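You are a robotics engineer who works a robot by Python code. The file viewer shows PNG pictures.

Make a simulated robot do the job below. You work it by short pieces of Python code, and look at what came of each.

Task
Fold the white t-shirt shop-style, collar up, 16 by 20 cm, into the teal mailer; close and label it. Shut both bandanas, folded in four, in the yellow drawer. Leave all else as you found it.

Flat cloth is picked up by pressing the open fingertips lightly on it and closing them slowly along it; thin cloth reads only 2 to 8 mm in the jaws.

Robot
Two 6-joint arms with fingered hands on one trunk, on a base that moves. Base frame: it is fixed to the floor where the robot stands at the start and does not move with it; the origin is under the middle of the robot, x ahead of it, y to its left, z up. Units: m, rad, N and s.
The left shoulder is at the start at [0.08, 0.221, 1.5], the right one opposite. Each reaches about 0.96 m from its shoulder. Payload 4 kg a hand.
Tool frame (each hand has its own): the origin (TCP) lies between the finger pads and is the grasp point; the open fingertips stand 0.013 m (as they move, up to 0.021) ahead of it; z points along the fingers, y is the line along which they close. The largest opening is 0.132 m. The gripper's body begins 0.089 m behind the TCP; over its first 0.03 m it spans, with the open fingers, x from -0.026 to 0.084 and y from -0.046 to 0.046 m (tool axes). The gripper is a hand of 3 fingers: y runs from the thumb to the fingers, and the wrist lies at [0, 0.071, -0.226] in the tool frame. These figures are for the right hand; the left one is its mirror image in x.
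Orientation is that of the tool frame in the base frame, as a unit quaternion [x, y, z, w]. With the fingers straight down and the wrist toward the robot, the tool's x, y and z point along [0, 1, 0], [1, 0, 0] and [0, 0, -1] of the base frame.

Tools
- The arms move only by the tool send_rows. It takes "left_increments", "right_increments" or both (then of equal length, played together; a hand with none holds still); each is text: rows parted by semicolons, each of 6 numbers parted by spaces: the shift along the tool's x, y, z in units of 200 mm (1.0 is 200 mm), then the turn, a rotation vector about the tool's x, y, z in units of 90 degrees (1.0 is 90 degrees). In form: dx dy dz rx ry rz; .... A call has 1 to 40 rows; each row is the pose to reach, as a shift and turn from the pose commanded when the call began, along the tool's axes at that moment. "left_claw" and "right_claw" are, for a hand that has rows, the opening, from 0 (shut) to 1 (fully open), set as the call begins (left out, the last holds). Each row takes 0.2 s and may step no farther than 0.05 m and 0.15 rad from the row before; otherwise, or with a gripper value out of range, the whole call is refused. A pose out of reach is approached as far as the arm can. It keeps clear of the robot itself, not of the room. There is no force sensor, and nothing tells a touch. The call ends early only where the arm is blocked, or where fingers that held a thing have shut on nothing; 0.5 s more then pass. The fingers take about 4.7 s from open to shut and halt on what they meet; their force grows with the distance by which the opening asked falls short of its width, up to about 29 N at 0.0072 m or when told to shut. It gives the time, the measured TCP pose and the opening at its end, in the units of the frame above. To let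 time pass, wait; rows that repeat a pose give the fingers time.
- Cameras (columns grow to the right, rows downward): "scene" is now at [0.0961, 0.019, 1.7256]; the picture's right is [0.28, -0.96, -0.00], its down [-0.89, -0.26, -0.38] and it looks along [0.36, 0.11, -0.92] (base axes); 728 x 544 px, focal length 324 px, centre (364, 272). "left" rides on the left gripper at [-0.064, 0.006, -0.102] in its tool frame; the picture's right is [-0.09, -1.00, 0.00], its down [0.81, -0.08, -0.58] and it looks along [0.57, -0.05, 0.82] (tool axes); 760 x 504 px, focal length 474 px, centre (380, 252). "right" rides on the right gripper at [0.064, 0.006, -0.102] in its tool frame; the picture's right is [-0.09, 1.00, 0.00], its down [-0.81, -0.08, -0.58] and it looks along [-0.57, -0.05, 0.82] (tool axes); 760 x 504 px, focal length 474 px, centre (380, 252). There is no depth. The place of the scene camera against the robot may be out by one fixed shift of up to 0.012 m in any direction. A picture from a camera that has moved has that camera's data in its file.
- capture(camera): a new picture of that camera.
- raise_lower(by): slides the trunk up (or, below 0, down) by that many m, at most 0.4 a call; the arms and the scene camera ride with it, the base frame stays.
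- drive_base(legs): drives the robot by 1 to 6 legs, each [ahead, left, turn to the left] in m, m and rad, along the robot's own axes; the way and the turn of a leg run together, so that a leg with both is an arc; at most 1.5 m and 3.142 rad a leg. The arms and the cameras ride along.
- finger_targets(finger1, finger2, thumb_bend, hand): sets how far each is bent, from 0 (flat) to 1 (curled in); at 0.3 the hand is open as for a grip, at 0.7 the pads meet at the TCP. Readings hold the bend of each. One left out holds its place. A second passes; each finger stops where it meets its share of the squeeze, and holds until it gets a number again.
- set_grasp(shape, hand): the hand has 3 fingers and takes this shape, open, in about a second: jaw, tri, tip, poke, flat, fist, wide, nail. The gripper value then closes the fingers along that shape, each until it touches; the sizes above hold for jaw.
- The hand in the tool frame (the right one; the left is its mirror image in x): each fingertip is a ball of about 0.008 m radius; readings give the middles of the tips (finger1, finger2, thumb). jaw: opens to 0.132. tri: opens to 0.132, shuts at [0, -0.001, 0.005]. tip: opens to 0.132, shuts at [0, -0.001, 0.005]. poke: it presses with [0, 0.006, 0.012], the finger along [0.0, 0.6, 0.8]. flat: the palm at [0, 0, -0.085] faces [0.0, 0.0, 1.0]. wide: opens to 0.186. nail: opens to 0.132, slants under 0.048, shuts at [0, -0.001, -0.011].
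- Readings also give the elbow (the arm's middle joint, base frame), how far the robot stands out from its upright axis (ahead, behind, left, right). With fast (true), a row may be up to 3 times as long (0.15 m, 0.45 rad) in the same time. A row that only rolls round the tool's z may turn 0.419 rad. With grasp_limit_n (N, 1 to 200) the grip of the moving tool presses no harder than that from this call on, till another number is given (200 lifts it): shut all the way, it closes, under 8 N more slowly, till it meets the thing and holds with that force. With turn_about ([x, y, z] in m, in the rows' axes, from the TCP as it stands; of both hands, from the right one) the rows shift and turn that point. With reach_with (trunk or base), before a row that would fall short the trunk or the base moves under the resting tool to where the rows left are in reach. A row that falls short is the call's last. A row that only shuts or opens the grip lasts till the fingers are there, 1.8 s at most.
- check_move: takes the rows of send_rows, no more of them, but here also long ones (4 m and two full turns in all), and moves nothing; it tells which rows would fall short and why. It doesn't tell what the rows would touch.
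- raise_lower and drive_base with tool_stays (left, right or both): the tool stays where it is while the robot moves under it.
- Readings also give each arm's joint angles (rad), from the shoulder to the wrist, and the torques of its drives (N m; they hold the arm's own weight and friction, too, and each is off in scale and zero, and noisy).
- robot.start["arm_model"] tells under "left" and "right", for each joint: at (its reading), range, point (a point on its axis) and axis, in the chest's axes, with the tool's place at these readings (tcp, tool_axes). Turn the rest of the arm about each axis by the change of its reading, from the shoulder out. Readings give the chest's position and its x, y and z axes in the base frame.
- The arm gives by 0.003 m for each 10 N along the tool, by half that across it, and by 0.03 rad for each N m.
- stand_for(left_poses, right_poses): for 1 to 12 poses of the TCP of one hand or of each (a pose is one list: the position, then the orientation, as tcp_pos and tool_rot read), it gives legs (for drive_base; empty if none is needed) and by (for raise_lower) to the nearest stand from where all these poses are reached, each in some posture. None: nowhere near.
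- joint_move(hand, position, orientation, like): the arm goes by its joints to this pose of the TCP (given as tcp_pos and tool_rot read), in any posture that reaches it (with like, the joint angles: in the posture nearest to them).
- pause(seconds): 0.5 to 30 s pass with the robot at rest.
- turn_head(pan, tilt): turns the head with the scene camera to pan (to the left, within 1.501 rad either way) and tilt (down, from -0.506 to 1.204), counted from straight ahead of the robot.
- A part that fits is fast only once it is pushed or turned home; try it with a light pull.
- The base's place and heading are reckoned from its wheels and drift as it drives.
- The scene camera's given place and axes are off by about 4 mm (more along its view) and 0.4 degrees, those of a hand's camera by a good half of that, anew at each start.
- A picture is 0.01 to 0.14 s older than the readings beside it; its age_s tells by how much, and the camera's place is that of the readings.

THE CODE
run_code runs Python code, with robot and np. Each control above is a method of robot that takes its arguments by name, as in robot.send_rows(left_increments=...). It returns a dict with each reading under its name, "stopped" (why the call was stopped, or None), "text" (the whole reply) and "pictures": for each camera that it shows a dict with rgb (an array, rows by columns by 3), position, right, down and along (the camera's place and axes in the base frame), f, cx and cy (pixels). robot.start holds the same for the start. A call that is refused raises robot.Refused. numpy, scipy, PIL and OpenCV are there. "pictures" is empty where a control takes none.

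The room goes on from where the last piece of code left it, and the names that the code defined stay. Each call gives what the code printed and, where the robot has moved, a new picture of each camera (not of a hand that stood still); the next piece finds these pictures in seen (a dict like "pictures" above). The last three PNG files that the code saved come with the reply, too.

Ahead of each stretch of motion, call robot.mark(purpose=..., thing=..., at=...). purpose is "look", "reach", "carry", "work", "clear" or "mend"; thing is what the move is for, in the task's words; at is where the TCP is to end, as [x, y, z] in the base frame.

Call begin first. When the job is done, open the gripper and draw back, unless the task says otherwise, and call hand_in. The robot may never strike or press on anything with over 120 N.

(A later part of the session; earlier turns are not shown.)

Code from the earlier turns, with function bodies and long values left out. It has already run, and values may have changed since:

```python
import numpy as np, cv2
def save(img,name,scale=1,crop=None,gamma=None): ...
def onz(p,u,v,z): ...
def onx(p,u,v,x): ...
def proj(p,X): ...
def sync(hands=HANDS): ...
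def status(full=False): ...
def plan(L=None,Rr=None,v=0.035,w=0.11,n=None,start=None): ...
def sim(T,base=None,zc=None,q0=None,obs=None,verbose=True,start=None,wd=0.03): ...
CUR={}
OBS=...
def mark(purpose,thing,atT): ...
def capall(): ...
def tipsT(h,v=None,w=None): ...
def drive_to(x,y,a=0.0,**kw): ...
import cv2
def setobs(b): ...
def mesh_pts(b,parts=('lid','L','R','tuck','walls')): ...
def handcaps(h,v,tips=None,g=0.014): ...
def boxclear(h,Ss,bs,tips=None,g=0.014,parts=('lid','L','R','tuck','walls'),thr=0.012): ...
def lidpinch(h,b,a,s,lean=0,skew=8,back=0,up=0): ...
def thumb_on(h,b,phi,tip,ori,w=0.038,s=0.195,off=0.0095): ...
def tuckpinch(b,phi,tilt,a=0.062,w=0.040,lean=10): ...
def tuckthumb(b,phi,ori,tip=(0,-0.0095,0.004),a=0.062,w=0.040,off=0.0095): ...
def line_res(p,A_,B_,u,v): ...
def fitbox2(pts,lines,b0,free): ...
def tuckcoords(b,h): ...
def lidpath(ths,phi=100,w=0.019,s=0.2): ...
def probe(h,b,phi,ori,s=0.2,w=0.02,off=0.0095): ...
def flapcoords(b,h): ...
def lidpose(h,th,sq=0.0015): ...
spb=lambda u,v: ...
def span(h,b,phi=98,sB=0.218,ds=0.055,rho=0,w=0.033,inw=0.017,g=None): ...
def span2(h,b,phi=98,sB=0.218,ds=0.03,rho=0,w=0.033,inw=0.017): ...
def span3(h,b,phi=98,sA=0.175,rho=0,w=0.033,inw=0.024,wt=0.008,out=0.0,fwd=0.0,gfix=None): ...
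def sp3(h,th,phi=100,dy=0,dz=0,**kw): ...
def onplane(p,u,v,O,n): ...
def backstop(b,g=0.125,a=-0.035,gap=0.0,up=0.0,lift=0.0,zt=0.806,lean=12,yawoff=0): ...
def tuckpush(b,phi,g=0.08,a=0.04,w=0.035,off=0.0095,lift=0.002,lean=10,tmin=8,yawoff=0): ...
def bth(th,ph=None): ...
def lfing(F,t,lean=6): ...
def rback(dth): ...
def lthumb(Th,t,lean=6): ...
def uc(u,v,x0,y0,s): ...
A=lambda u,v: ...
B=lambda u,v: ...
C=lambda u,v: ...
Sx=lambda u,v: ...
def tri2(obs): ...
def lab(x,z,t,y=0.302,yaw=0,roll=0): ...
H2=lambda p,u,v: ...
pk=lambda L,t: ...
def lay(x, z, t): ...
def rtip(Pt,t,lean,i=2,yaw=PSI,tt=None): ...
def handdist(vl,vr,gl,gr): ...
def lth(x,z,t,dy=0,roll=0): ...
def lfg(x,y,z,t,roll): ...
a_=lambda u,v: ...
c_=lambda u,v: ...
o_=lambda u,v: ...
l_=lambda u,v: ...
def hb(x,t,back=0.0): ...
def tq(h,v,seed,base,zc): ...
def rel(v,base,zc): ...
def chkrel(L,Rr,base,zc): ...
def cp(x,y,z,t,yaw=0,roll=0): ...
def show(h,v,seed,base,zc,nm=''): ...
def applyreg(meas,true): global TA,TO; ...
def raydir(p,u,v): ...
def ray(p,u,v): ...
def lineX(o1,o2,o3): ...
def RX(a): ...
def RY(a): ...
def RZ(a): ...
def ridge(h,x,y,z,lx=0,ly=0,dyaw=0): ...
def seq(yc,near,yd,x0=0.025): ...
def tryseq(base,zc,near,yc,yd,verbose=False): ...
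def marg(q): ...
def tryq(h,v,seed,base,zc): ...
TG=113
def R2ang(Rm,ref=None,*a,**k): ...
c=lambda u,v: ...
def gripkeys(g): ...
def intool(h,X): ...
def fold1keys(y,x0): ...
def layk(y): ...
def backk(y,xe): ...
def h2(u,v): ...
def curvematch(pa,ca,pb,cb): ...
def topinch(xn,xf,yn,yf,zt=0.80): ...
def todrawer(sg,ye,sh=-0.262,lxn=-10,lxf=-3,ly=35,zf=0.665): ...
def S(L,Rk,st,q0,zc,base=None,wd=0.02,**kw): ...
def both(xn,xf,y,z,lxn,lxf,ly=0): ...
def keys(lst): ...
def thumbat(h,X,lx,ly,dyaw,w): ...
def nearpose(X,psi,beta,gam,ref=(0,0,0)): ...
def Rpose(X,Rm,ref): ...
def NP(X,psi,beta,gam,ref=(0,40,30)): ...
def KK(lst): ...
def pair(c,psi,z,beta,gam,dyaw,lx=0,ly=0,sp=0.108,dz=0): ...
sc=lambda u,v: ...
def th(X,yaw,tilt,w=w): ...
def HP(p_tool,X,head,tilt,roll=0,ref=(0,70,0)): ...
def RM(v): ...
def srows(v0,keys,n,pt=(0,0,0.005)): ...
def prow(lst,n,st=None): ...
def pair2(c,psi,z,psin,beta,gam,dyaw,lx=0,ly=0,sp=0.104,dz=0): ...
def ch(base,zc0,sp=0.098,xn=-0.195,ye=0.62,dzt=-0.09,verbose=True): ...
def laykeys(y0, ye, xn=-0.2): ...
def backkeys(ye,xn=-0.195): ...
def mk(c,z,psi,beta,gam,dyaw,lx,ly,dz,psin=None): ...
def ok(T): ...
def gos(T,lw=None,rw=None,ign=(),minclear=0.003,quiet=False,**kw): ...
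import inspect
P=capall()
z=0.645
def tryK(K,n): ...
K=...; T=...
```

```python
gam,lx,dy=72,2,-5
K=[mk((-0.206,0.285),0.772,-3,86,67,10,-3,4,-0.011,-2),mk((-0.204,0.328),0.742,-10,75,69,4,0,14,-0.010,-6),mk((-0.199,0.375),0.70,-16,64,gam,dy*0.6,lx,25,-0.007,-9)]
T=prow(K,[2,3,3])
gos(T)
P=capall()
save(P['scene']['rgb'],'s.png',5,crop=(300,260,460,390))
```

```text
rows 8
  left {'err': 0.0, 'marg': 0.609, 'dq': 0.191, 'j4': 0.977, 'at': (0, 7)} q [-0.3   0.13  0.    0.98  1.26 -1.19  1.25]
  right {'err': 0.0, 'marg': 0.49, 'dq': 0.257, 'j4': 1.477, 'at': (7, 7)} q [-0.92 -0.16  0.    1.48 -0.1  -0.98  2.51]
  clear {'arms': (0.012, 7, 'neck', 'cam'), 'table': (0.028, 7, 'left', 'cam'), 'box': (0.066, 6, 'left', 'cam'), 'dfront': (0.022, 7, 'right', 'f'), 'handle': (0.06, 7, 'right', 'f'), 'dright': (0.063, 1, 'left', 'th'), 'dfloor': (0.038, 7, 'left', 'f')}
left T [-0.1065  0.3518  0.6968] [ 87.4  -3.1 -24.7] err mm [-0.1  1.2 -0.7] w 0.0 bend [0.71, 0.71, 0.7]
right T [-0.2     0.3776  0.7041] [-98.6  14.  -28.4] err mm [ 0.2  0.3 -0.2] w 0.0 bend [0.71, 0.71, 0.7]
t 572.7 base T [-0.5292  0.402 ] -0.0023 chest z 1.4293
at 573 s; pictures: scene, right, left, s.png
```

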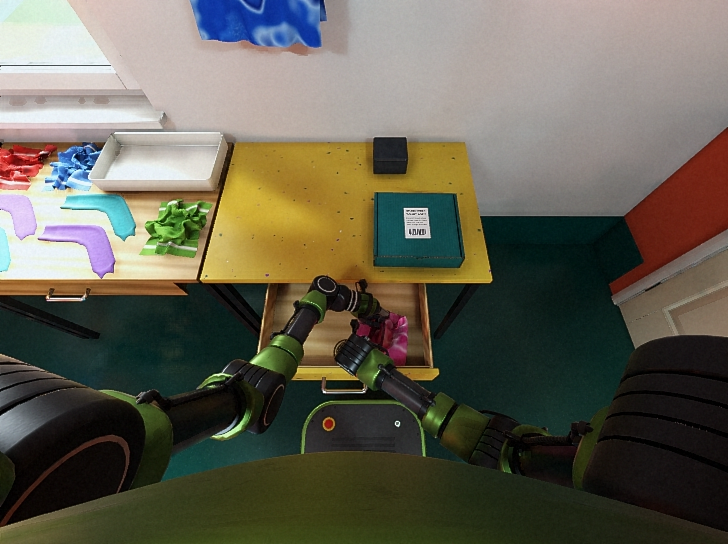

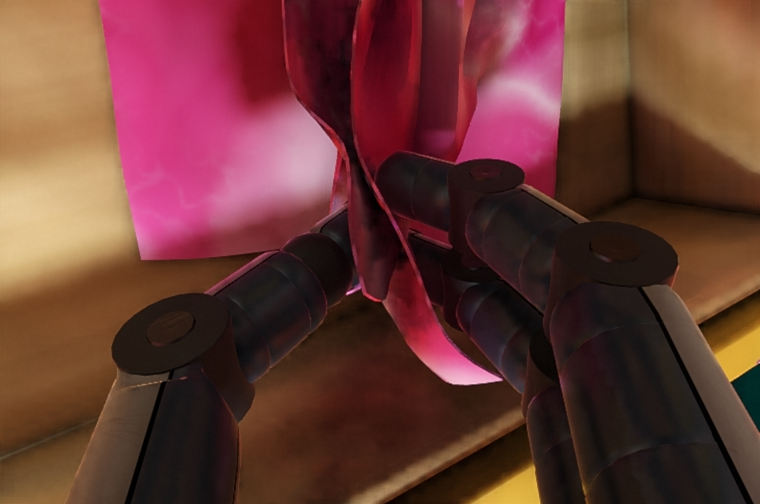

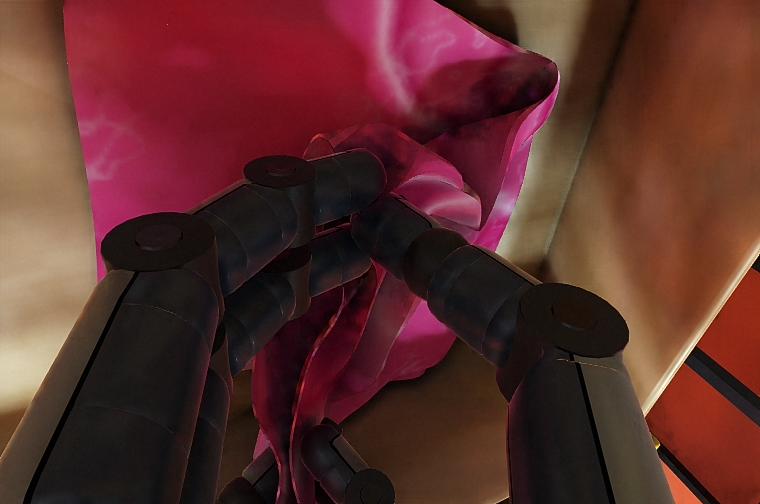

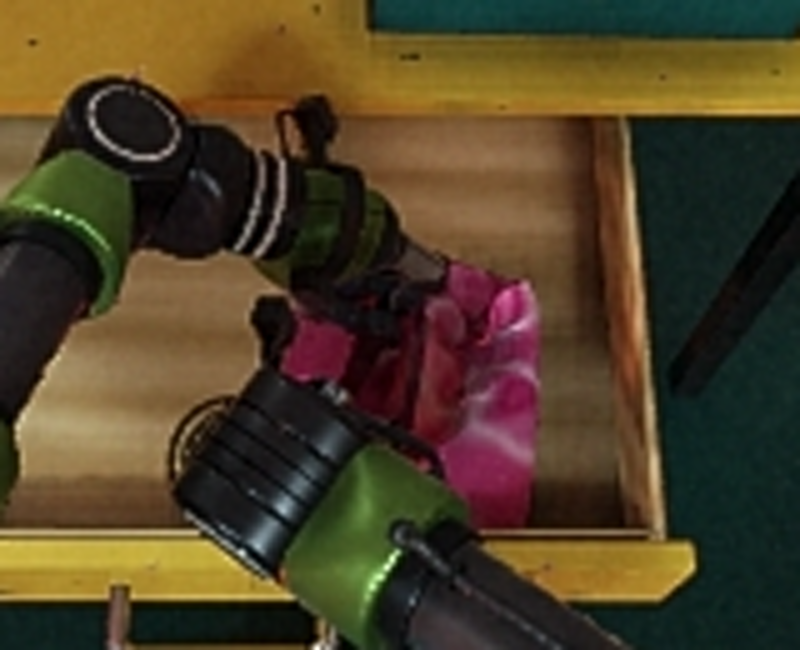

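```python
z=0.645
print('R: near corner',onz(P['right'],140,260,z),'tail',onz(P['right'],99,0,z),'fold',onz(P['right'],565,0,0.652),onz(P['right'],557,195,0.652))
print('L: tail',onz(P['left'],64,0,z),onz(P['left'],98,275,z),'fold',onz(P['left'],558,75,0.655),onz(P['left'],497,245,0.655),'foldedge',onz(P['left'],435,0,z),'near edge',onz(P['left'],445,350,z))
save(P['left']['rgb'],'l.png',2,crop=(200,0,620,504),gamma=0.6)
save(P['right']['rgb'],'r.png',2,crop=(200,0,620,420),gamma=0.6)
```

```text
R: near corner [-0.1996  0.4381  0.645 ] tail [-0.1259  0.4208  0.645 ] fold [-0.1528  0.2595  0.652 ] [-0.229   0.2738  0.652 ]
L: tail [-0.0609  0.409   0.645 ] [-0.1417  0.4249  0.645 ] fold [-0.0888  0.2574  0.655 ] [-0.1661  0.2658  0.655 ] foldedge [-0.0641  0.3078  0.645 ] near edge [-0.2477  0.2752  0.645 ]
at 573 s; pictures: l.png, r.png
```

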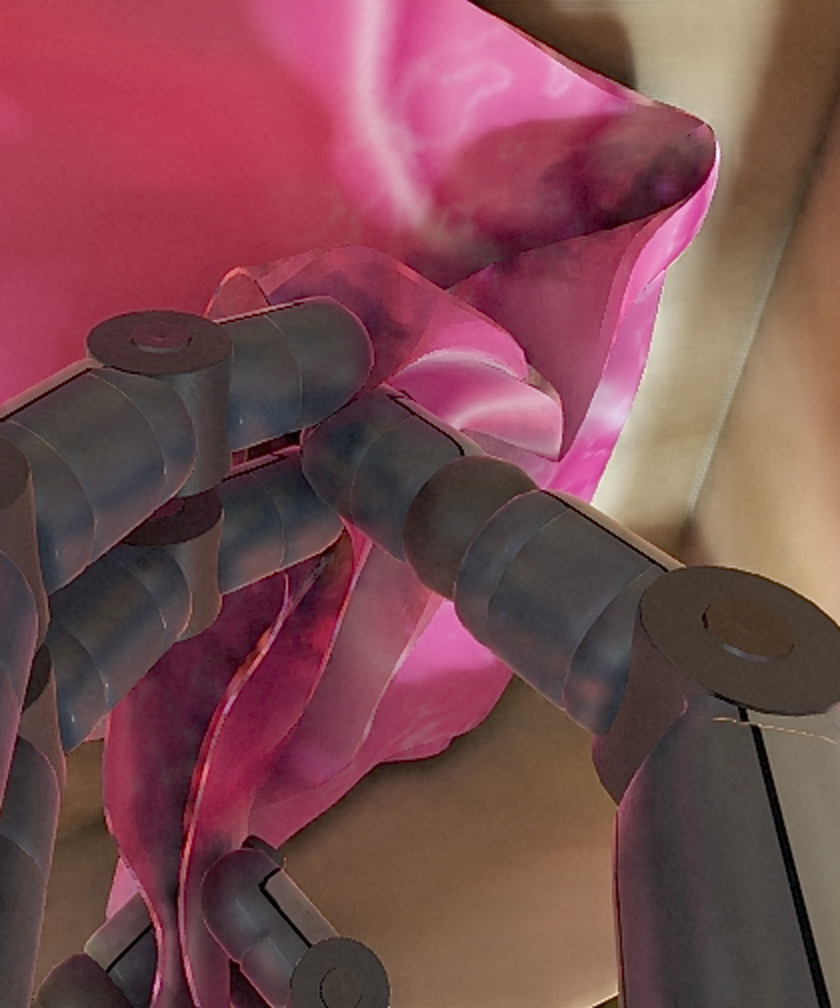

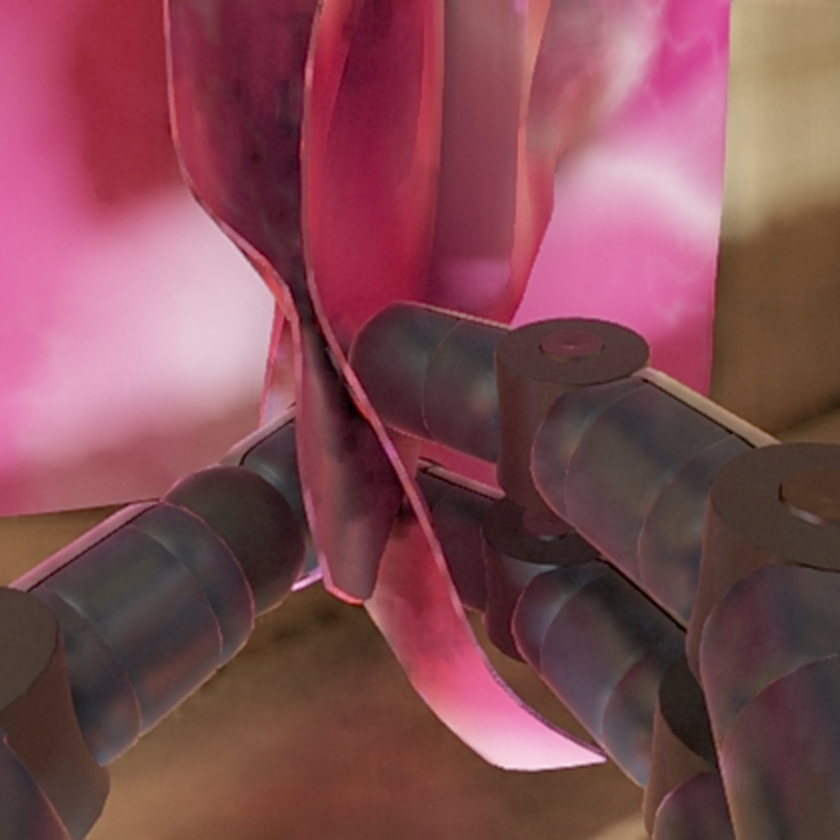

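```python
K=[mk((-0.192,0.401),0.671,-18,57,72,-5,1.5,33,-0.003,-11)]
T=prow(K,[3])
gos(T)
P=capall()
save(P['scene']['rgb'],'s.png',5,crop=(300,260,460,390))
```

```text
rows 3
  left {'err': 0.0, 'marg': 0.521, 'dq': 0.188, 'j4': 0.556, 'at': (2, 4)} q [-0.18  0.29  0.    0.56  1.39 -1.32  0.9 ]
  right {'err': 0.0, 'marg': 0.357, 'dq': 0.113, 'j4': 1.173, 'at': (2, 7)} q [-0.98  0.03  0.    1.17 -0.19 -0.98  2.65]
  clear {'arms': (0.01, 2, 'neck', 'cam'), 'table': (0.008, 2, 'left', 'cam'), 'box': (0.069, 0, 'left', 'cam'), 'dfront': (0.007, 2, 'right', 'palm'), 'handle': (0.055, 2, 'right', 'palm'), 'dfloor': (0.011, 2, 'left', 'f')}
left T [-0.101   0.3752  0.6718] [ 86.   -4.1 -32.6] err mm [-0.7  1.1 -0.4] w 0.0 bend [0.71, 0.71, 0.7]
right T [-0.1929  0.4042  0.6755] [-99.6  11.9 -35.5] err mm [0.1 0.4 0.5] w 0.0 bend [0.71, 0.71, 0.7]
t 574.0 base T [-0.5292  0.402 ] -0.0023 chest z 1.4293
at 574 s; pictures: scene, right, left, s.png
```

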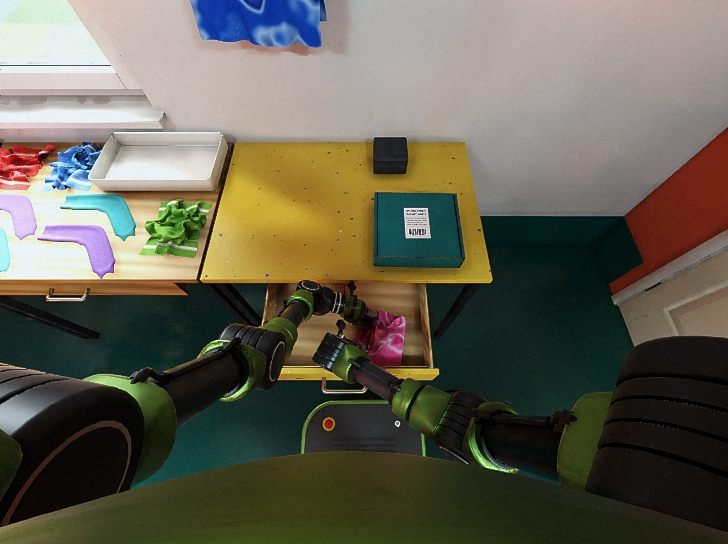

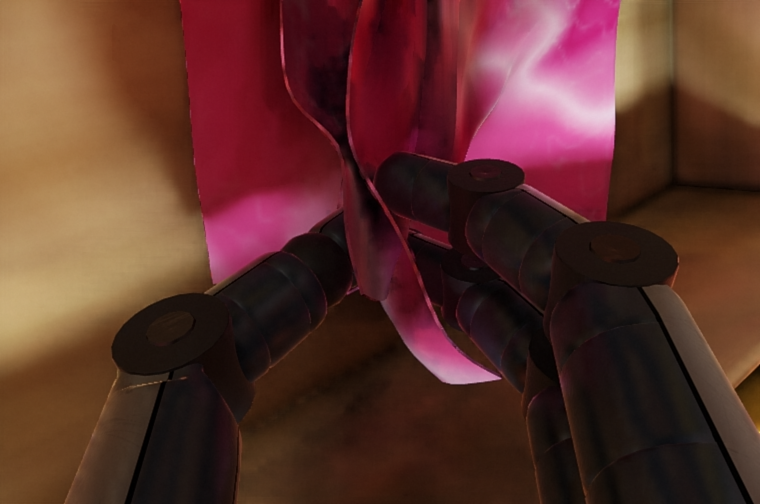

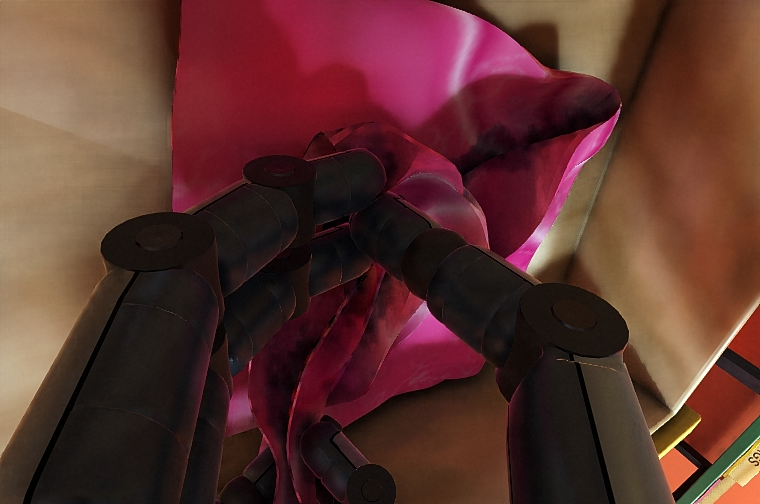

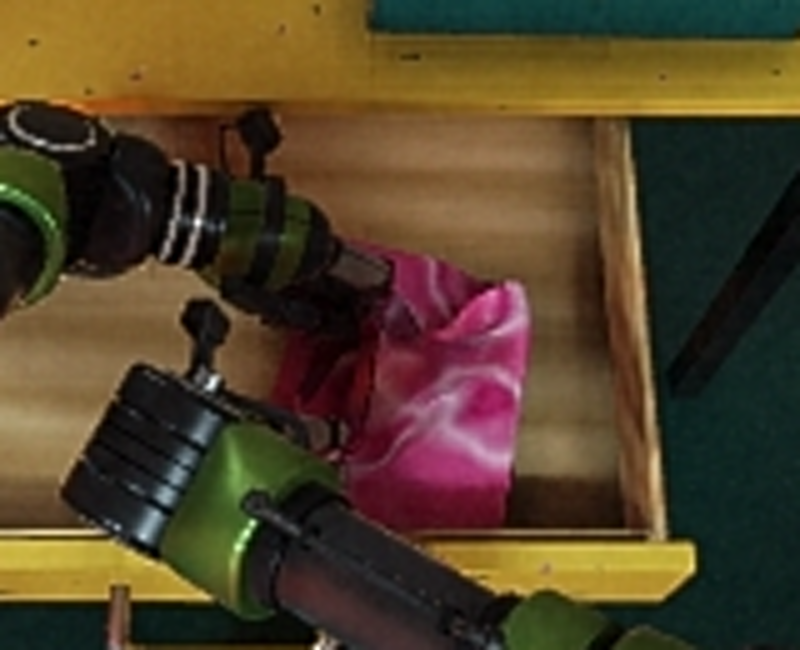

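```python
L0,R0=CUR['left'].copy(),CUR['right'].copy()
d=lambda *a: np.r_[a,np.zeros(6-len(a))]
Lk=[L0+d(0,0,0.002)]*3+[L0+d(0,0.02,0.006),L0+d(0,0.045,0.012),L0+d(0,0.07,0.025),L0+d(-0.002,0.09,0.055),L0+d(-0.004,0.105,0.095),L0+d(-0.004,0.12,0.135)]
Rk=[R0+d(0,0,0.002)]*3+[R0+d(0.002,0.02,0.006),R0+d(0.003,0.045,0.012),R0+d(0.003,0.07,0.025),R0+d(0.002,0.09,0.055),R0+d(-0.004,0.105,0.095),R0+d(-0.012,0.115,0.135)]
T={'left':np.array(Lk),'right':np.array(Rk)}
q,res,m=sim(T,wd=0.024); print(ok(T))
```

```text
rows 9
  left {'err': 0.0, 'marg': 0.247, 'dq': 0.206, 'j4': 0.583, 'at': (8, 6)} q [ 0.15 -0.    0.    1.41  1.23 -1.76  1.36]
  right {'err': 0.0, 'marg': 0.264, 'dq': 0.125, 'j4': 1.07, 'at': (8, 7)} q [-1.15  0.18  0.    1.39 -0.2  -1.38  2.74]
  clear {'arms': (-0.031, 8, 'fore', 'wrist'), 'table': (0.008, 0, 'left', 'cam'), 'box': (0.077, 2, 'left', 'cam'), 'dfront': (0.008, 0, 'right', 'palm'), 'handle': (0.056, 0, 'right', 'palm'), 'dfloor': (0.007, 2, 'left', 'f')}
right hand would fall short: row 7, 8, 9 (row 7: the arm would meet the other arm; short by 0.018 m and 0.0 rad; the last pose is in reach with the trunk moved by 0.15 m; with reach_with the robot looks for a place from which the rows are in reach)
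left fingertips at the last pose, as now bent (base frame): [[0.169, 0.341, 0.8], [0.145, 0.341, 0.799], [0.158, 0.335, 0.806]]
right fingertips at the
False
at 574 s; pictures: scene
```

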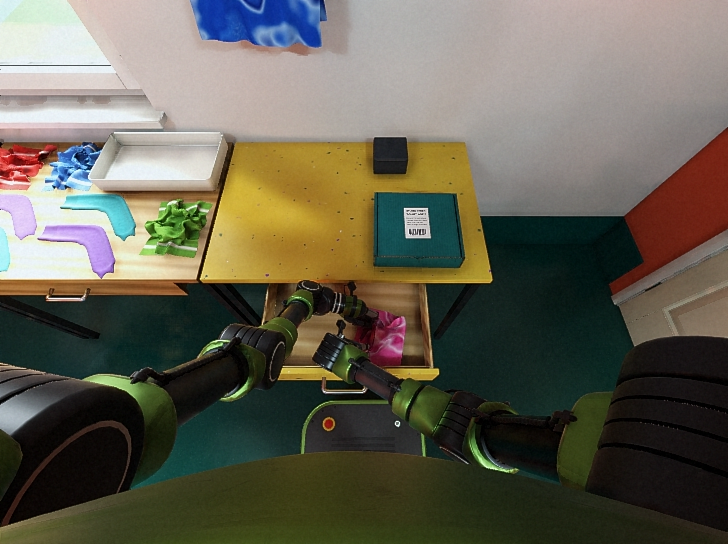

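```python
Lk=[L0+d(0,0,0.002)]*3+[L0+d(0,0.02,0.006),L0+d(0,0.045,0.012),L0+d(0,0.07,0.025),L0+d(-0.002,0.09,0.05),L0+d(-0.004,0.105,0.08),L0+d(-0.004,0.12,0.11),L0+d(-0.004,0.125,0.13),L0+d(-0.004,0.13,0.14)]
Rk=[R0+d(0,0,0.002)]*3+[R0+d(0.002,0.02,0.006),R0+d(0.003,0.043,0.012,0,0,2),R0+d(0.003,0.063,0.025,0,0,6),R0+d(0.002,0.068,0.055,1,1,13),R0+d(-0.002,0.06,0.09,2,3,20),R0+d(-0.006,0.04,0.12,4,5,27),R0+d(-0.01,0.015,0.145,6,7,34),R0+d(-0.014,-0.01,0.16,8,9,40)]
T={'left':np.array(Lk),'right':np.array(Rk)}
mark('clear','pink bandana',Rk[-1])
gos(T,lw=0.024,rw=0.024)
P=capall()
save(P['scene']['rgb'],'s.png',5,crop=(300,260,460,390))
```

```text
rows 11
  left {'err': 0.0, 'marg': 0.217, 'dq': 0.173, 'j4': 0.583, 'at': (10, 6)} q [ 0.17 -0.    0.    1.42  1.23 -1.79  1.37]
  right {'err': 0.0, 'marg': 0.316, 'dq': 0.249, 'j4': 1.134, 'at': (4, 7)} q [-0.67 -0.48  0.    2.05  0.51 -0.86  1.96]
  clear {'arms': (0.006, 4, 'neck', 'cam'), 'table': (0.008, 0, 'left', 'cam'), 'box': (0.077, 2, 'left', 'cam'), 'dfront': (0.008, 0, 'right', 'palm'), 'handle': (0.056, 0, 'right', 'palm'), 'dfloor': (0.007, 2, 'left', 'f')}
left T [-0.1047  0.5048  0.8118] [ 85.9  -4.3 -32.6] err mm [-0.4  0.7 -0.4] w 0.0254 bend [0.63, 0.63, 0.62]
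right T [-0.207   0.3944  0.8351] [-91.3  20.6   4.6] err mm [-0.   0.6  0.1] w 0.0242 bend [0.63, 0.62, 0.62]
t 576.9 base T [-0.5293  0.402 ] -0.0023 chest z 1.4293
at 577 s; pictures: scene, right, left, s.png
```

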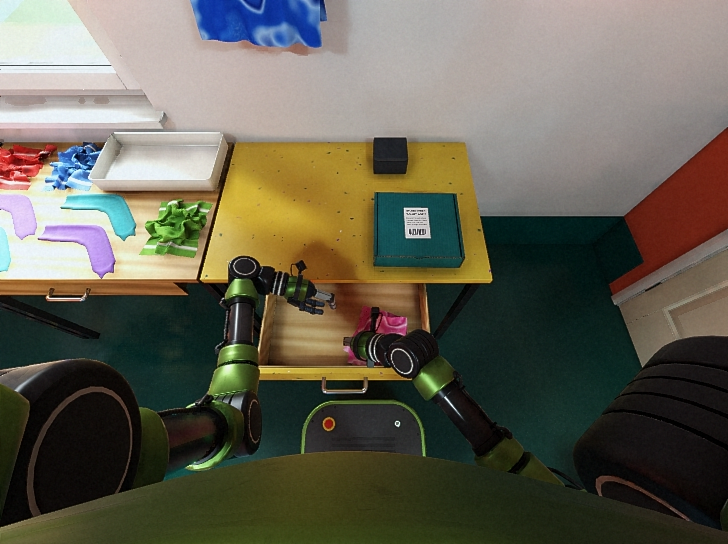

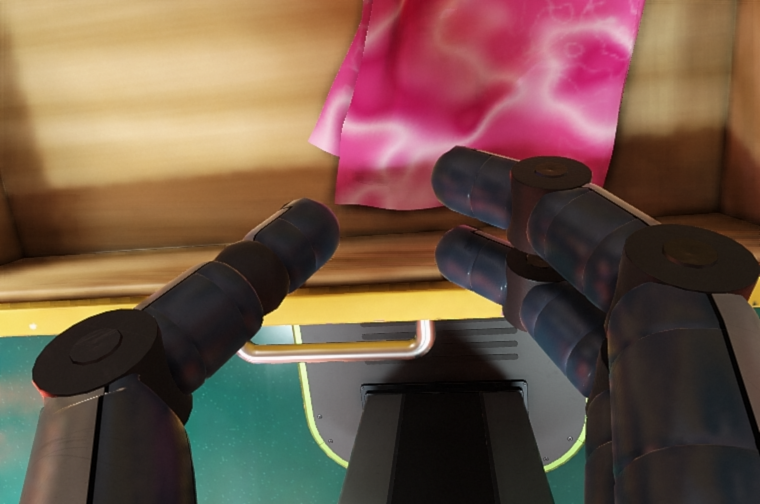

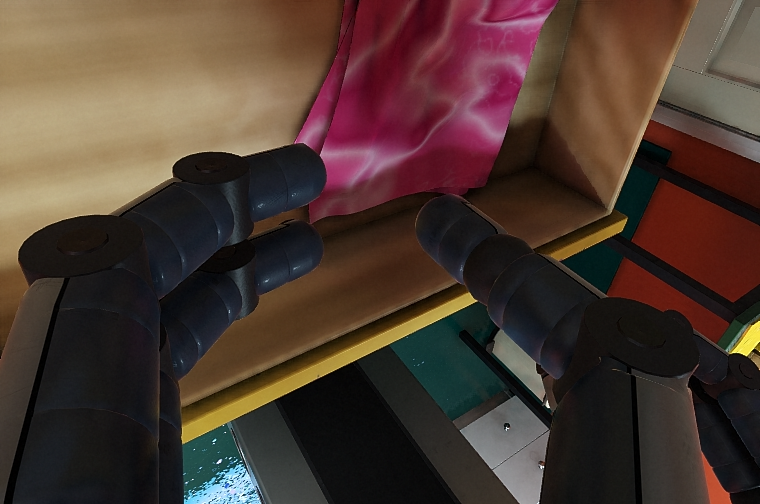

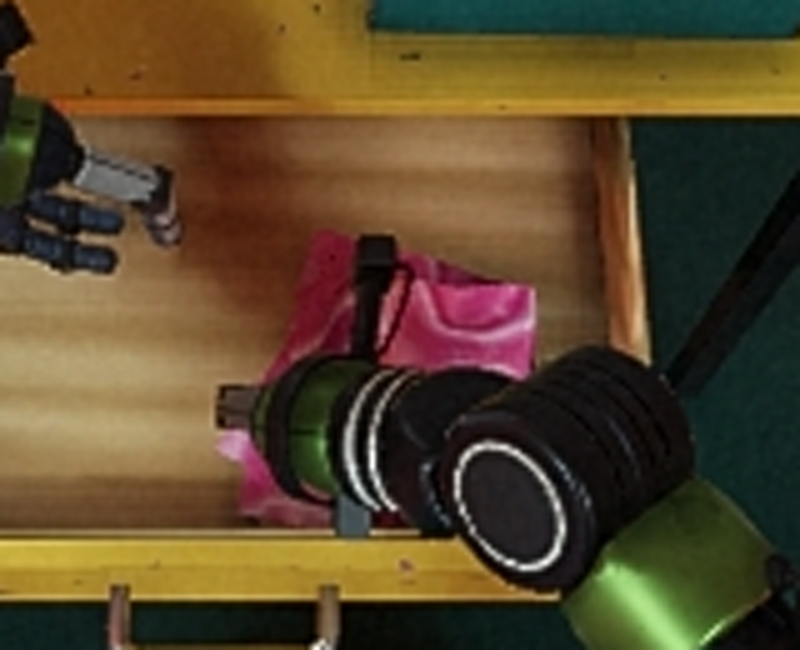

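```python
def topview(p,x0,x1,y0,y1,z,s=2500,grid=0.05):
    H=int((x1-x0)*s); W=int((y1-y0)*s)
    xs=x1-np.arange(H)/s; ys=y1-np.arange(W)/s
    # homography via 4 points
    pts=[(x1,y1),(x1,y0),(x0,y0),(x0,y1)]
    src=np.float32([proj(p,[a,b,z]) for a,b in pts]); dst=np.float32([[0,0],[W,0],[W,H],[0,H]])
    im=cv2.warpPerspective(p['rgb'],cv2.getPerspectiveTransform(src,dst),(W,H),flags=cv2.INTER_CUBIC)
    im=np.ascontiguousarray(im)
    for gx in np.arange(np.ceil(x0/grid),np.floor(x1/grid)+1)*grid:
        r=int((x1-gx)*s); cv2.line(im,(0,r),(12,r),(255,255,255),1); cv2.putText(im,'%.2f'%gx,(14,r+4),0,0.4,(255,255,255),1)
        for gy in np.arange(np.ceil(y0/grid),np.floor(y1/grid)+1)*grid:
            cv2.drawMarker(im,(int((y1-gy)*s),r),(255,255,255),0,7,1)
    for gy in np.arange(np.ceil(y0/grid),np.floor(y1/grid)+1)*grid:
        c=int((y1-gy)*s); cv2.putText(im,'%.2f'%gy,(c-14,12),0,0.4,(255,255,255),1)
    return im
ims=[topview(P[c],-0.27,-0.0,0.22,0.49,0.65,2000) for c in ('right','left','scene')]
save(np.hstack(ims),'t.png',1,gamma=0.8)
```

```text
at 577 s; pictures: t.png
```

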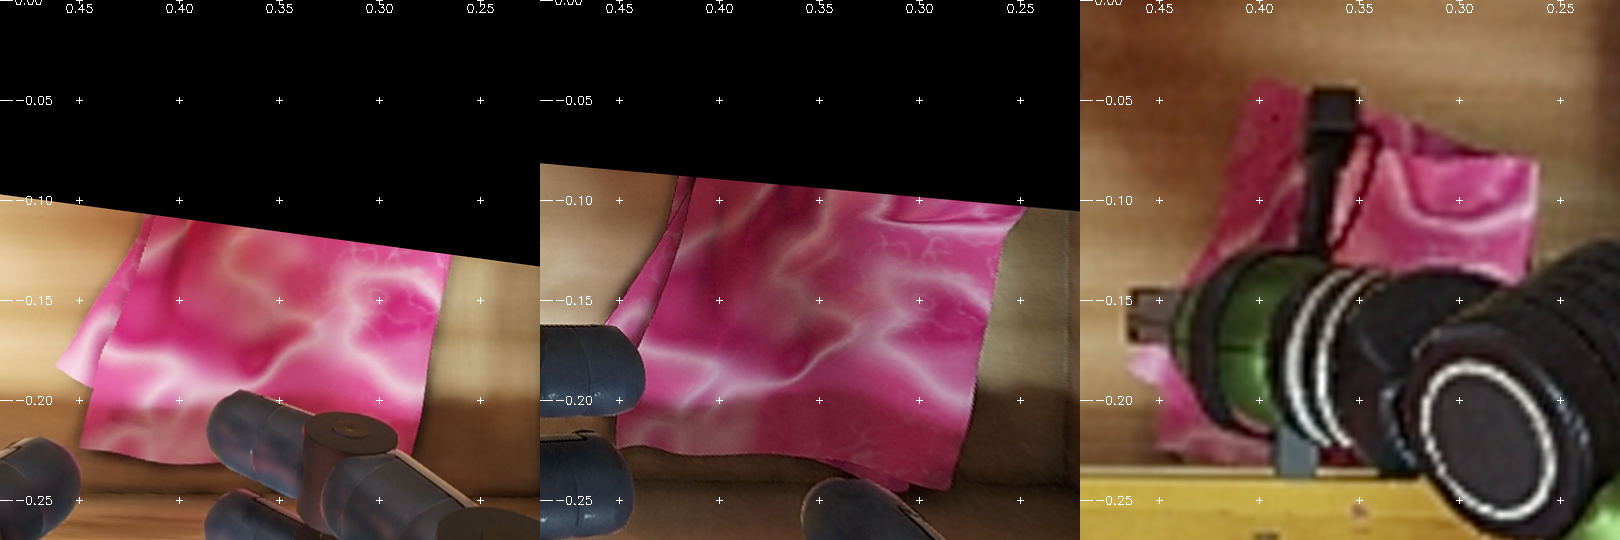

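```python
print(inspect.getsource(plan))
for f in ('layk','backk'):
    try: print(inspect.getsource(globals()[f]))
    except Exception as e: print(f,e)
print(TG)
dx,dy=-0.074,-0.258
Lk=[[-0.07,0.53,0.92,65,20,-20],[0.08,0.54,1.06,25,65,-5],cp(0.35+dx,0.79+dy,1.19,105)]
Rk=[[-0.16,0.33,0.93,-70,35,3],[0.06,0.28,1.05,-28,70,0],cp(0.35+dx,0.535+dy,1.17,105)]
T=plan(Lk,Rk,v=0.04,w=0.125); q,res,m=sim(T,wd=0.05); print(ok(T))
```

```text
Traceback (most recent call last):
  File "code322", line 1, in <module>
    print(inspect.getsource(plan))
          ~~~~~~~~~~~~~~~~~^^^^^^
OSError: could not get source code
at 577 s; pictures: none, as the robot has not moved
```

```python
print(TG)
dx,dy=-0.074,-0.258
Lk=[[-0.07,0.53,0.92,65,20,-20],[0.08,0.54,1.06,25,65,-5],cp(0.35+dx,0.79+dy,1.19,105)]
Rk=[[-0.16,0.33,0.93,-70,35,3],[0.06,0.28,1.05,-28,70,0],cp(0.35+dx,0.535+dy,1.17,105)]
T=plan(Lk,Rk,v=0.04,w=0.125); q,res,m=sim(T,wd=0.05); print(ok(T))
```

```text
113
rows 22
  left {'err': 0.0, 'marg': 0.179, 'dq': 0.124, 'j4': 1.496, 'at': (4, 6)} q [-0.18  0.35  0.    1.66 -0.21 -0.89  0.21]
  right {'err': 0.0, 'marg': 0.216, 'dq': 0.117, 'j4': 1.611, 'at': (7, 4)} q [-0.2   0.34  0.    1.61 -0.24 -0.84  0.25]
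  clear {}
True
at 577 s; pictures: scene
```

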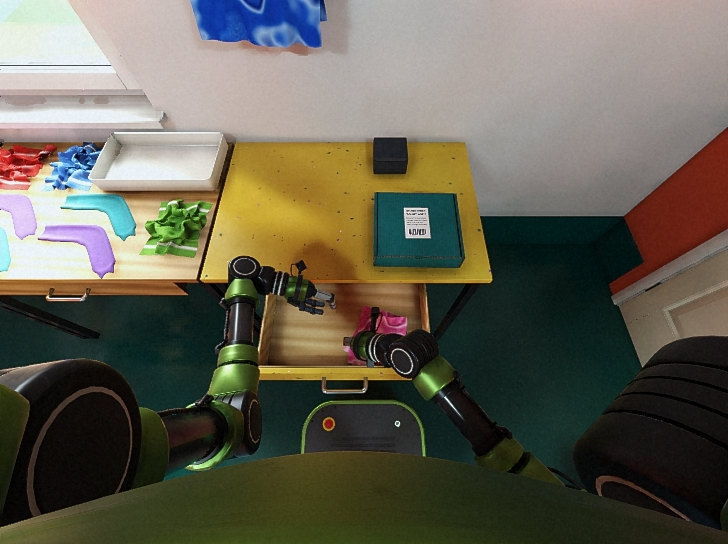

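```python
mark('reach','blue bandana',cp(0.35,0.535,1.17,105))
Tall=T
T1={h:Tall[h][:6] for h in Tall}; T2={h:Tall[h][6:] for h in Tall}
gos(T1,lw=0.05,rw=0.05,quiet=True)
P1=capall()
gos(T2,quiet=True)
P=capall()
ims=[topview(p,-0.27,-0.0,0.22,0.49,0.65,2000) for p in (P1['right'],P1['left'],P['scene'])]
save(np.hstack(ims),'t.png',1,gamma=0.8)
```

```text
left T [-0.0662  0.5308  0.9274] [ 63.2  21.9 -19.2] err mm [-0.1 -0.   0.2] w 0.0506 bend [0.55, 0.55, 0.55]
right T [-0.1545  0.3268  0.936 ] [-68.3  36.2   2.9] err mm [-0.   0.1 -0.2] w 0.0499 bend [0.55, 0.55, 0.55]
t 578.7 base T [-0.5292  0.402 ] -0.0023 chest z 1.4293
left T [0.2708 0.5318 1.1891] [  0.8 105.    0.9] err mm [-0.4 -0.2  0.4] w 0.0509 bend [0.55, 0.55, 0.55]
right T [0.2715 0.2774 1.1681] [ -0.5 105.   -0.3] err mm [ 0.4  0.4 -0.6] w 0.0499 bend [0.55, 0.55, 0.55]
t 582.5 base T [-0.5292  0.402 ] -0.0023 chest z 1.4293
at 583 s; pictures: scene, right, left, t.png
```

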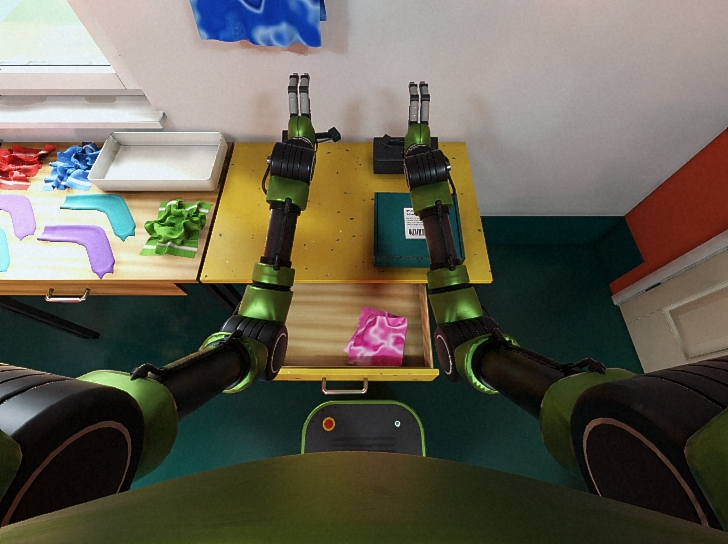

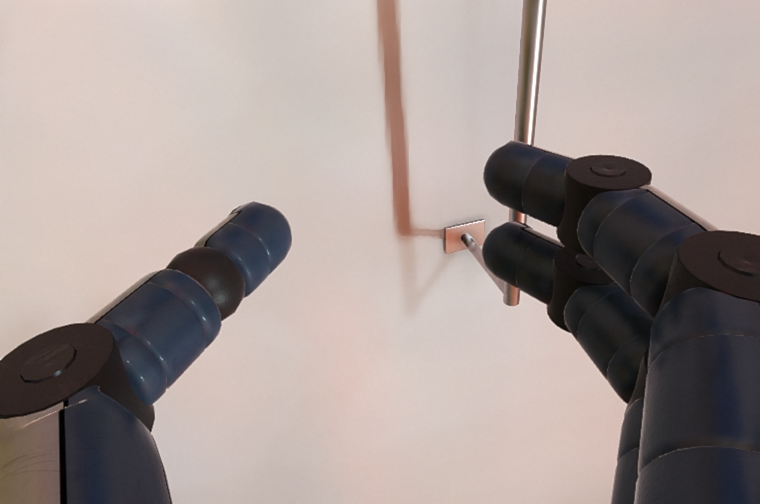

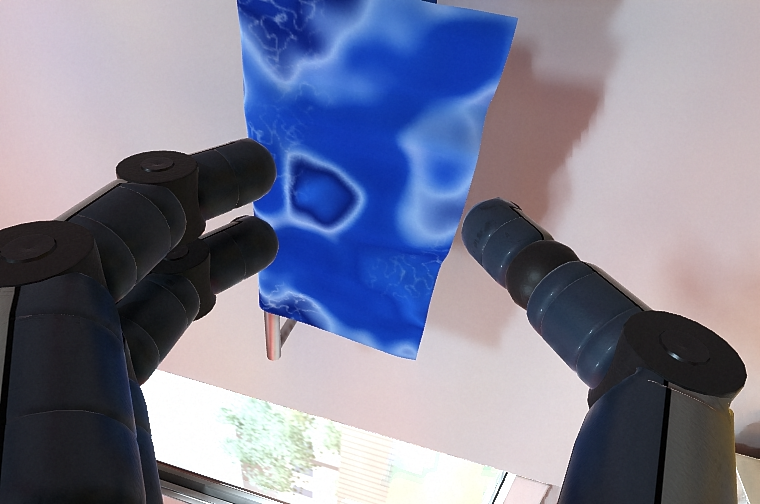

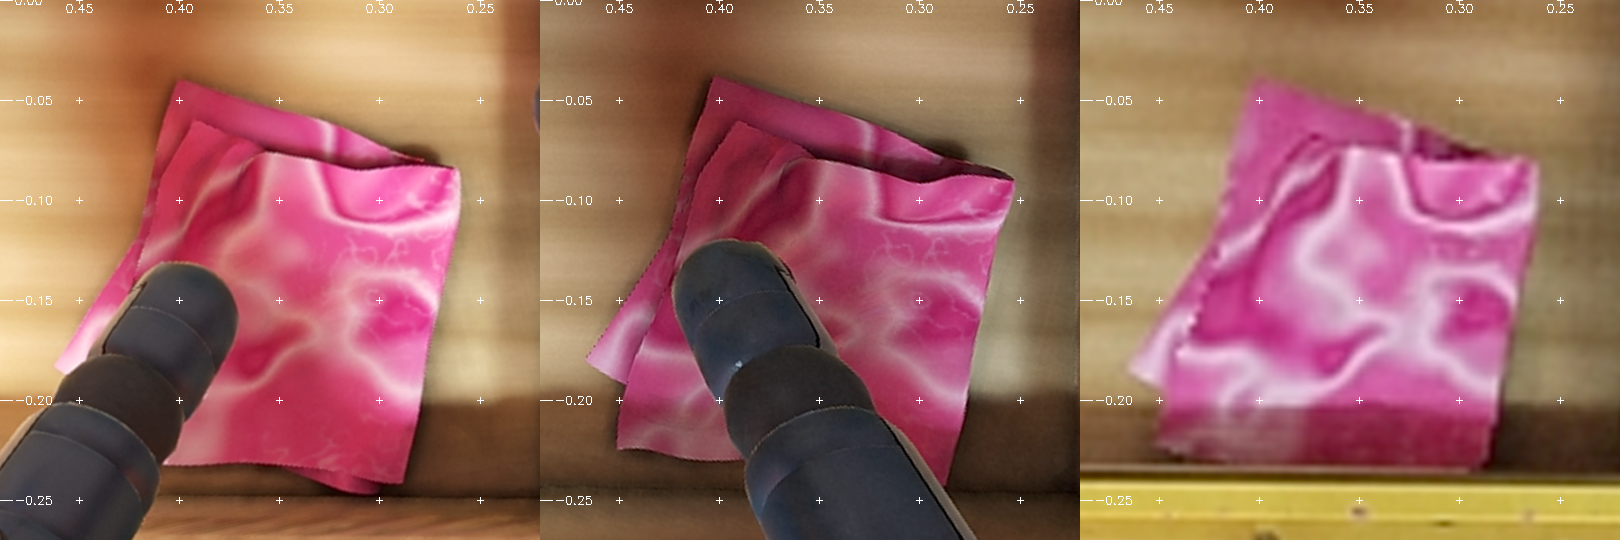

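```python
Pb0=P
drive_to(-0.457,0.66,0.0)
sync(); status()
P=capall()
save(P['scene']['rgb'],'s.png',4,crop=(270,0,490,120))
```

```text
left T [0.3445 0.7945 1.1888] [ -0.2 104.9  -0.2] err mm [0. 0. 0.] w 0.0509 bend [0.55, 0.55, 0.55]
right T [0.3456 0.5394 1.1679] [ -0.9 105.   -0.8] err mm [0. 0. 0.] w 0.0499 bend [0.55, 0.55, 0.55]
t 585.3 base T [-0.4557  0.6661] 0.0007 chest z 1.4293
left T [0.3445 0.7945 1.1888] [ -0.2 104.9  -0.2] err mm [0. 0. 0.] w 0.0509 bend [0.55, 0.55, 0.55]
right T [0.3456 0.5394 1.1679] [ -0.9 105.   -0.8] err mm [0. 0. 0.] w 0.0499 bend [0.55, 0.55, 0.55]
t 585.3 base T [-0.4557  0.6661] 0.0007 chest z 1.4293
at 585 s; pictures: scene, right, left, s.png
```

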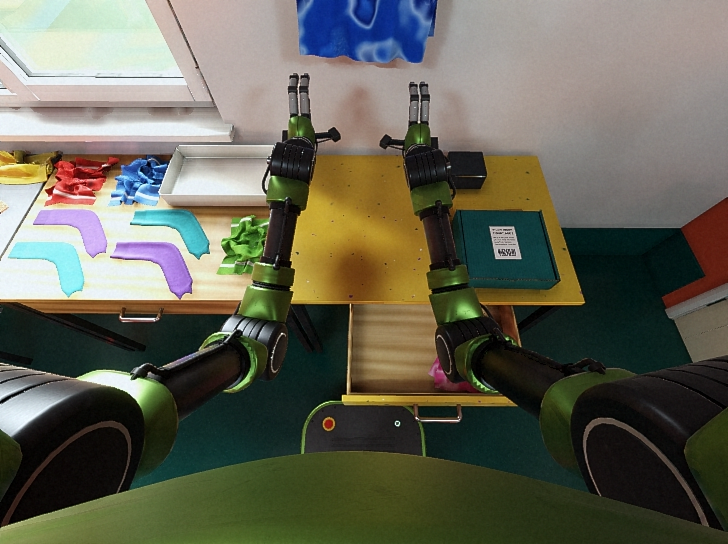

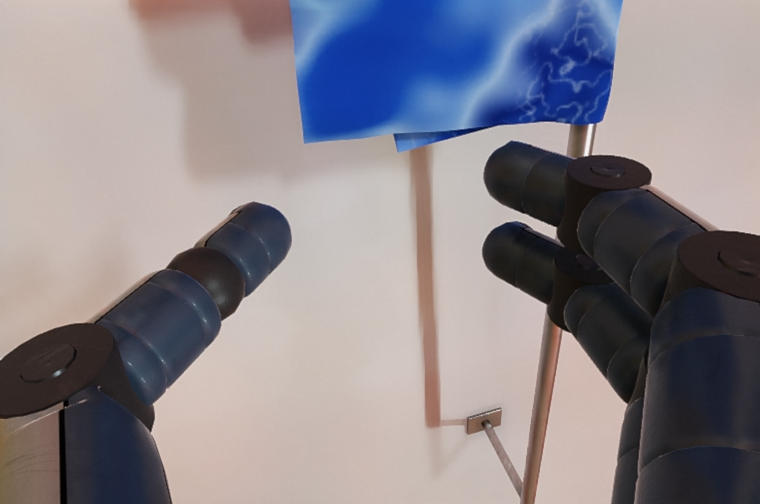

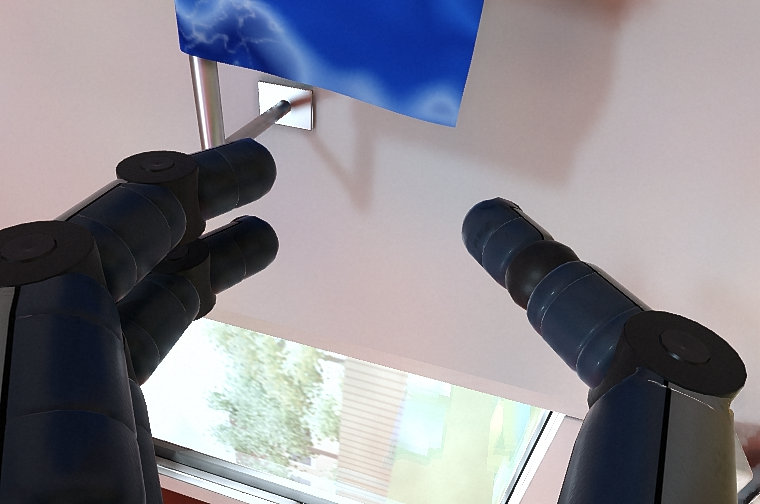

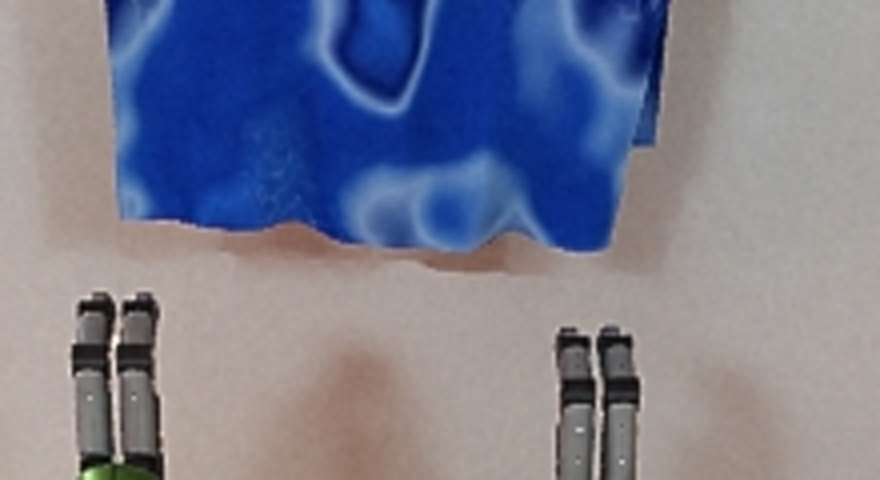

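```python
sc=lambda u,v:(270+(u+0.5)/4-0.5,(v+0.5)/4-0.5)
cl=tri2([(P['left'],456,127),(P['scene'],*sc(119,219))]); print('left',cl)
cr=tri2([(P['right'],303,143),(P['scene'],*sc(610,249))]); print('right',cr)
print('back right',tri2([(P['right'],397,152),(P['scene'],*sc(656,146))]))
print('left w/ old', tri2([(P['left'],456,127),(Pb0['left'],416,360)]))
print('right w/ old', tri2([(P['right'],303,143),(Pb0['left'],518,17)]))
```

```text
left (array([0.5028, 0.819 , 1.1804]), [[0.0, 0.4], [0.3, -0.1]])
right (array([0.5038, 0.5082, 1.16  ]), [[0.0, -0.3], [0.2, 0.1]])
back right (array([0.5124, 0.4886, 1.2156]), [[0.0, -0.2], [0.1, 0.1]])
left w/ old (array([0.4962, 0.8164, 1.1805]), [[-0.7, -0.1], [0.4, 0.1]])
right w/ old (array([0.5077, 0.5066, 1.1604]), [[0.4, -0.1], [0.4, -0.0]])
at 585 s; pictures: none, as the robot has not moved
```

```python
gl=np.array([0.500,0.795,1.179]); gr=np.array([0.505,0.531,1.160])
def hk(g): return [cp(g[0]-0.028,g[1],g[2]+0.010,TG),cp(g[0]+0.004,g[1],g[2]+0.015,TG),cp(g[0]+0.004,g[1],g[2]+0.032,TG),cp(g[0]-0.014,g[1],g[2]+0.038,TG)]
HL,HR=hk(gl),hk(gr)
T=plan(HL[:1],HR[:1],v=0.03)
mark('reach','blue bandana',HR[3])
gos(T)
Pk=capall()
print(tipsT('left'),tipsT('right'))
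```

```text
rows 6
  left {'err': 0.0, 'marg': 0.953, 'dq': 0.146, 'j4': 0.988, 'at': (5, 4)} q [-0.15  0.69  0.    0.99 -0.34 -0.44  0.36]
  right {'err': 0.0, 'marg': 0.866, 'dq': 0.156, 'j4': 0.901, 'at': (5, 4)} q [-0.14  0.71  0.    0.9  -0.38 -0.37  0.4 ]
  clear {}
left T [0.467  0.7953 1.187 ] [ -0.6 112.8  -0.4] err mm [-0.4  0.3 -0. ] w 0.0509 bend [0.55, 0.55, 0.55]
right T [0.4728 0.5321 1.1681] [ -0.2 113.    0. ] err mm [0.4 1.1 0.1] w 0.0499 bend [0.55, 0.55, 0.55]
t 587.8 base T [-0.4557  0.666 ] 0.0007 chest z 1.4293
[[0.4591 0.7833 1.2189]
 [0.4585 0.8075 1.2184]
 [0.4837 0.7959 1.1578]] [[0.4639 0.5436 1.2006]
 [0.4654 0.5201 1.1997]
 [0.4893 0.5317 1.1383]]
at 588 s; pictures: scene, right, left
```

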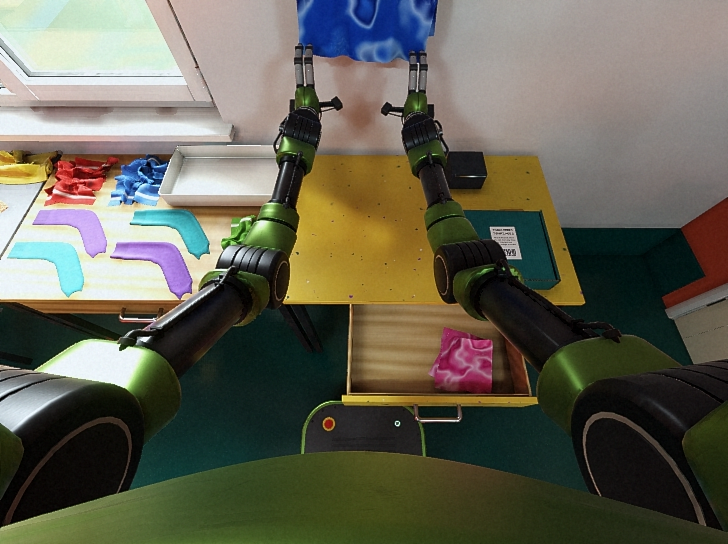

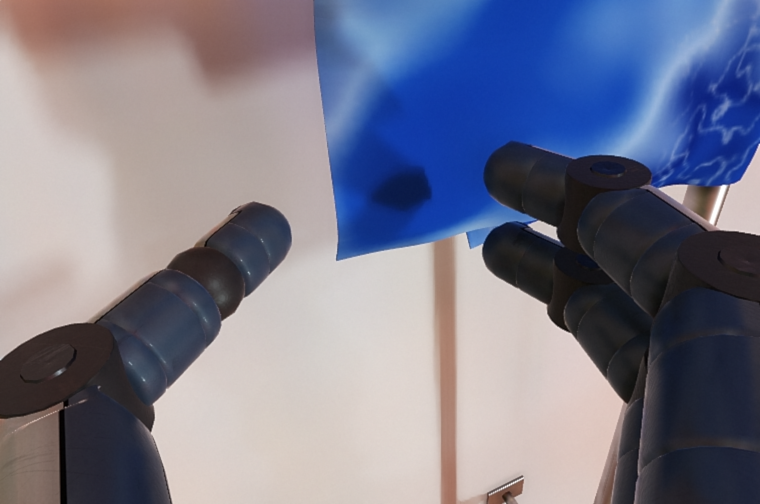

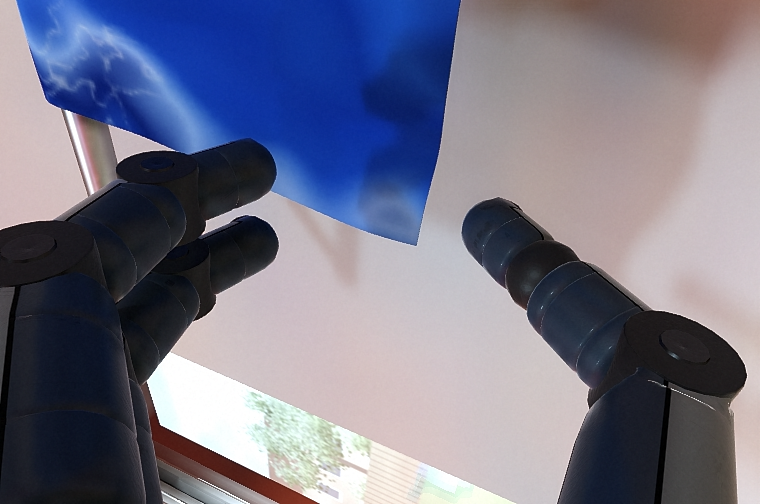

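```python
print(tri2([(P['left'],456,127),(Pk['left'],416.5,245),(P['scene'],*sc(119,219))]))
print(tri2([(P['right'],303,143),(Pk['right'],337,260),(P['scene'],*sc(610,249))]))
# hem points inside the corners: intersect hem line in two views
def hemfit(pa,la,pb,lb):
    out=[]
    for uv in la:
        best=None
        for x in np.arange(0.47,0.54,0.0005):
            X=onx(pa,uv[0],uv[1],x); q=np.array(proj(pb,X))
            dmin=min(np.linalg.norm(q-(np.array(a)+t*(np.array(b)-np.array(a)))) for a,b in zip(lb[:-1],lb[1:]) for t in np.linspace(0,1,40))
            if best is None or dmin<best[0]: best=(dmin,X)
        out.append(best[1])
    return np.array(out)
print(hemfit(Pk['left'],[(425,205),(433,180),(440,150),(445,110)],P['scene'],[sc(119,219),sc(150,219),sc(200,225),sc(240,231)]))
print(hemfit(Pk['right'],[(336,235),(333,205),(329,165),(324,120)],P['scene'],[sc(610,249),sc(595,252),sc(570,251),sc(548,246),sc(525,234)]))
```

```text
(array([0.5003, 0.8183, 1.181 ]), [[-1.4, 0.6], [1.7, -0.1], [0.4, 0.2]])
(array([0.5018, 0.5088, 1.1605]), [[1.3, -0.2], [-1.7, 0.1], [0.1, 0.4]])
[[0.501  0.8029 1.1811]
 [0.5015 0.7937 1.18  ]
 [0.501  0.7833 1.1794]
 [0.498  0.7702 1.1793]]
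[[0.4985 0.52   1.1614]
 [0.4985 0.5303 1.1621]
 [0.4995 0.5424 1.1631]
 [0.5035 0.5538 1.1648]]
at 588 s; pictures: none, as the robot has not moved
```

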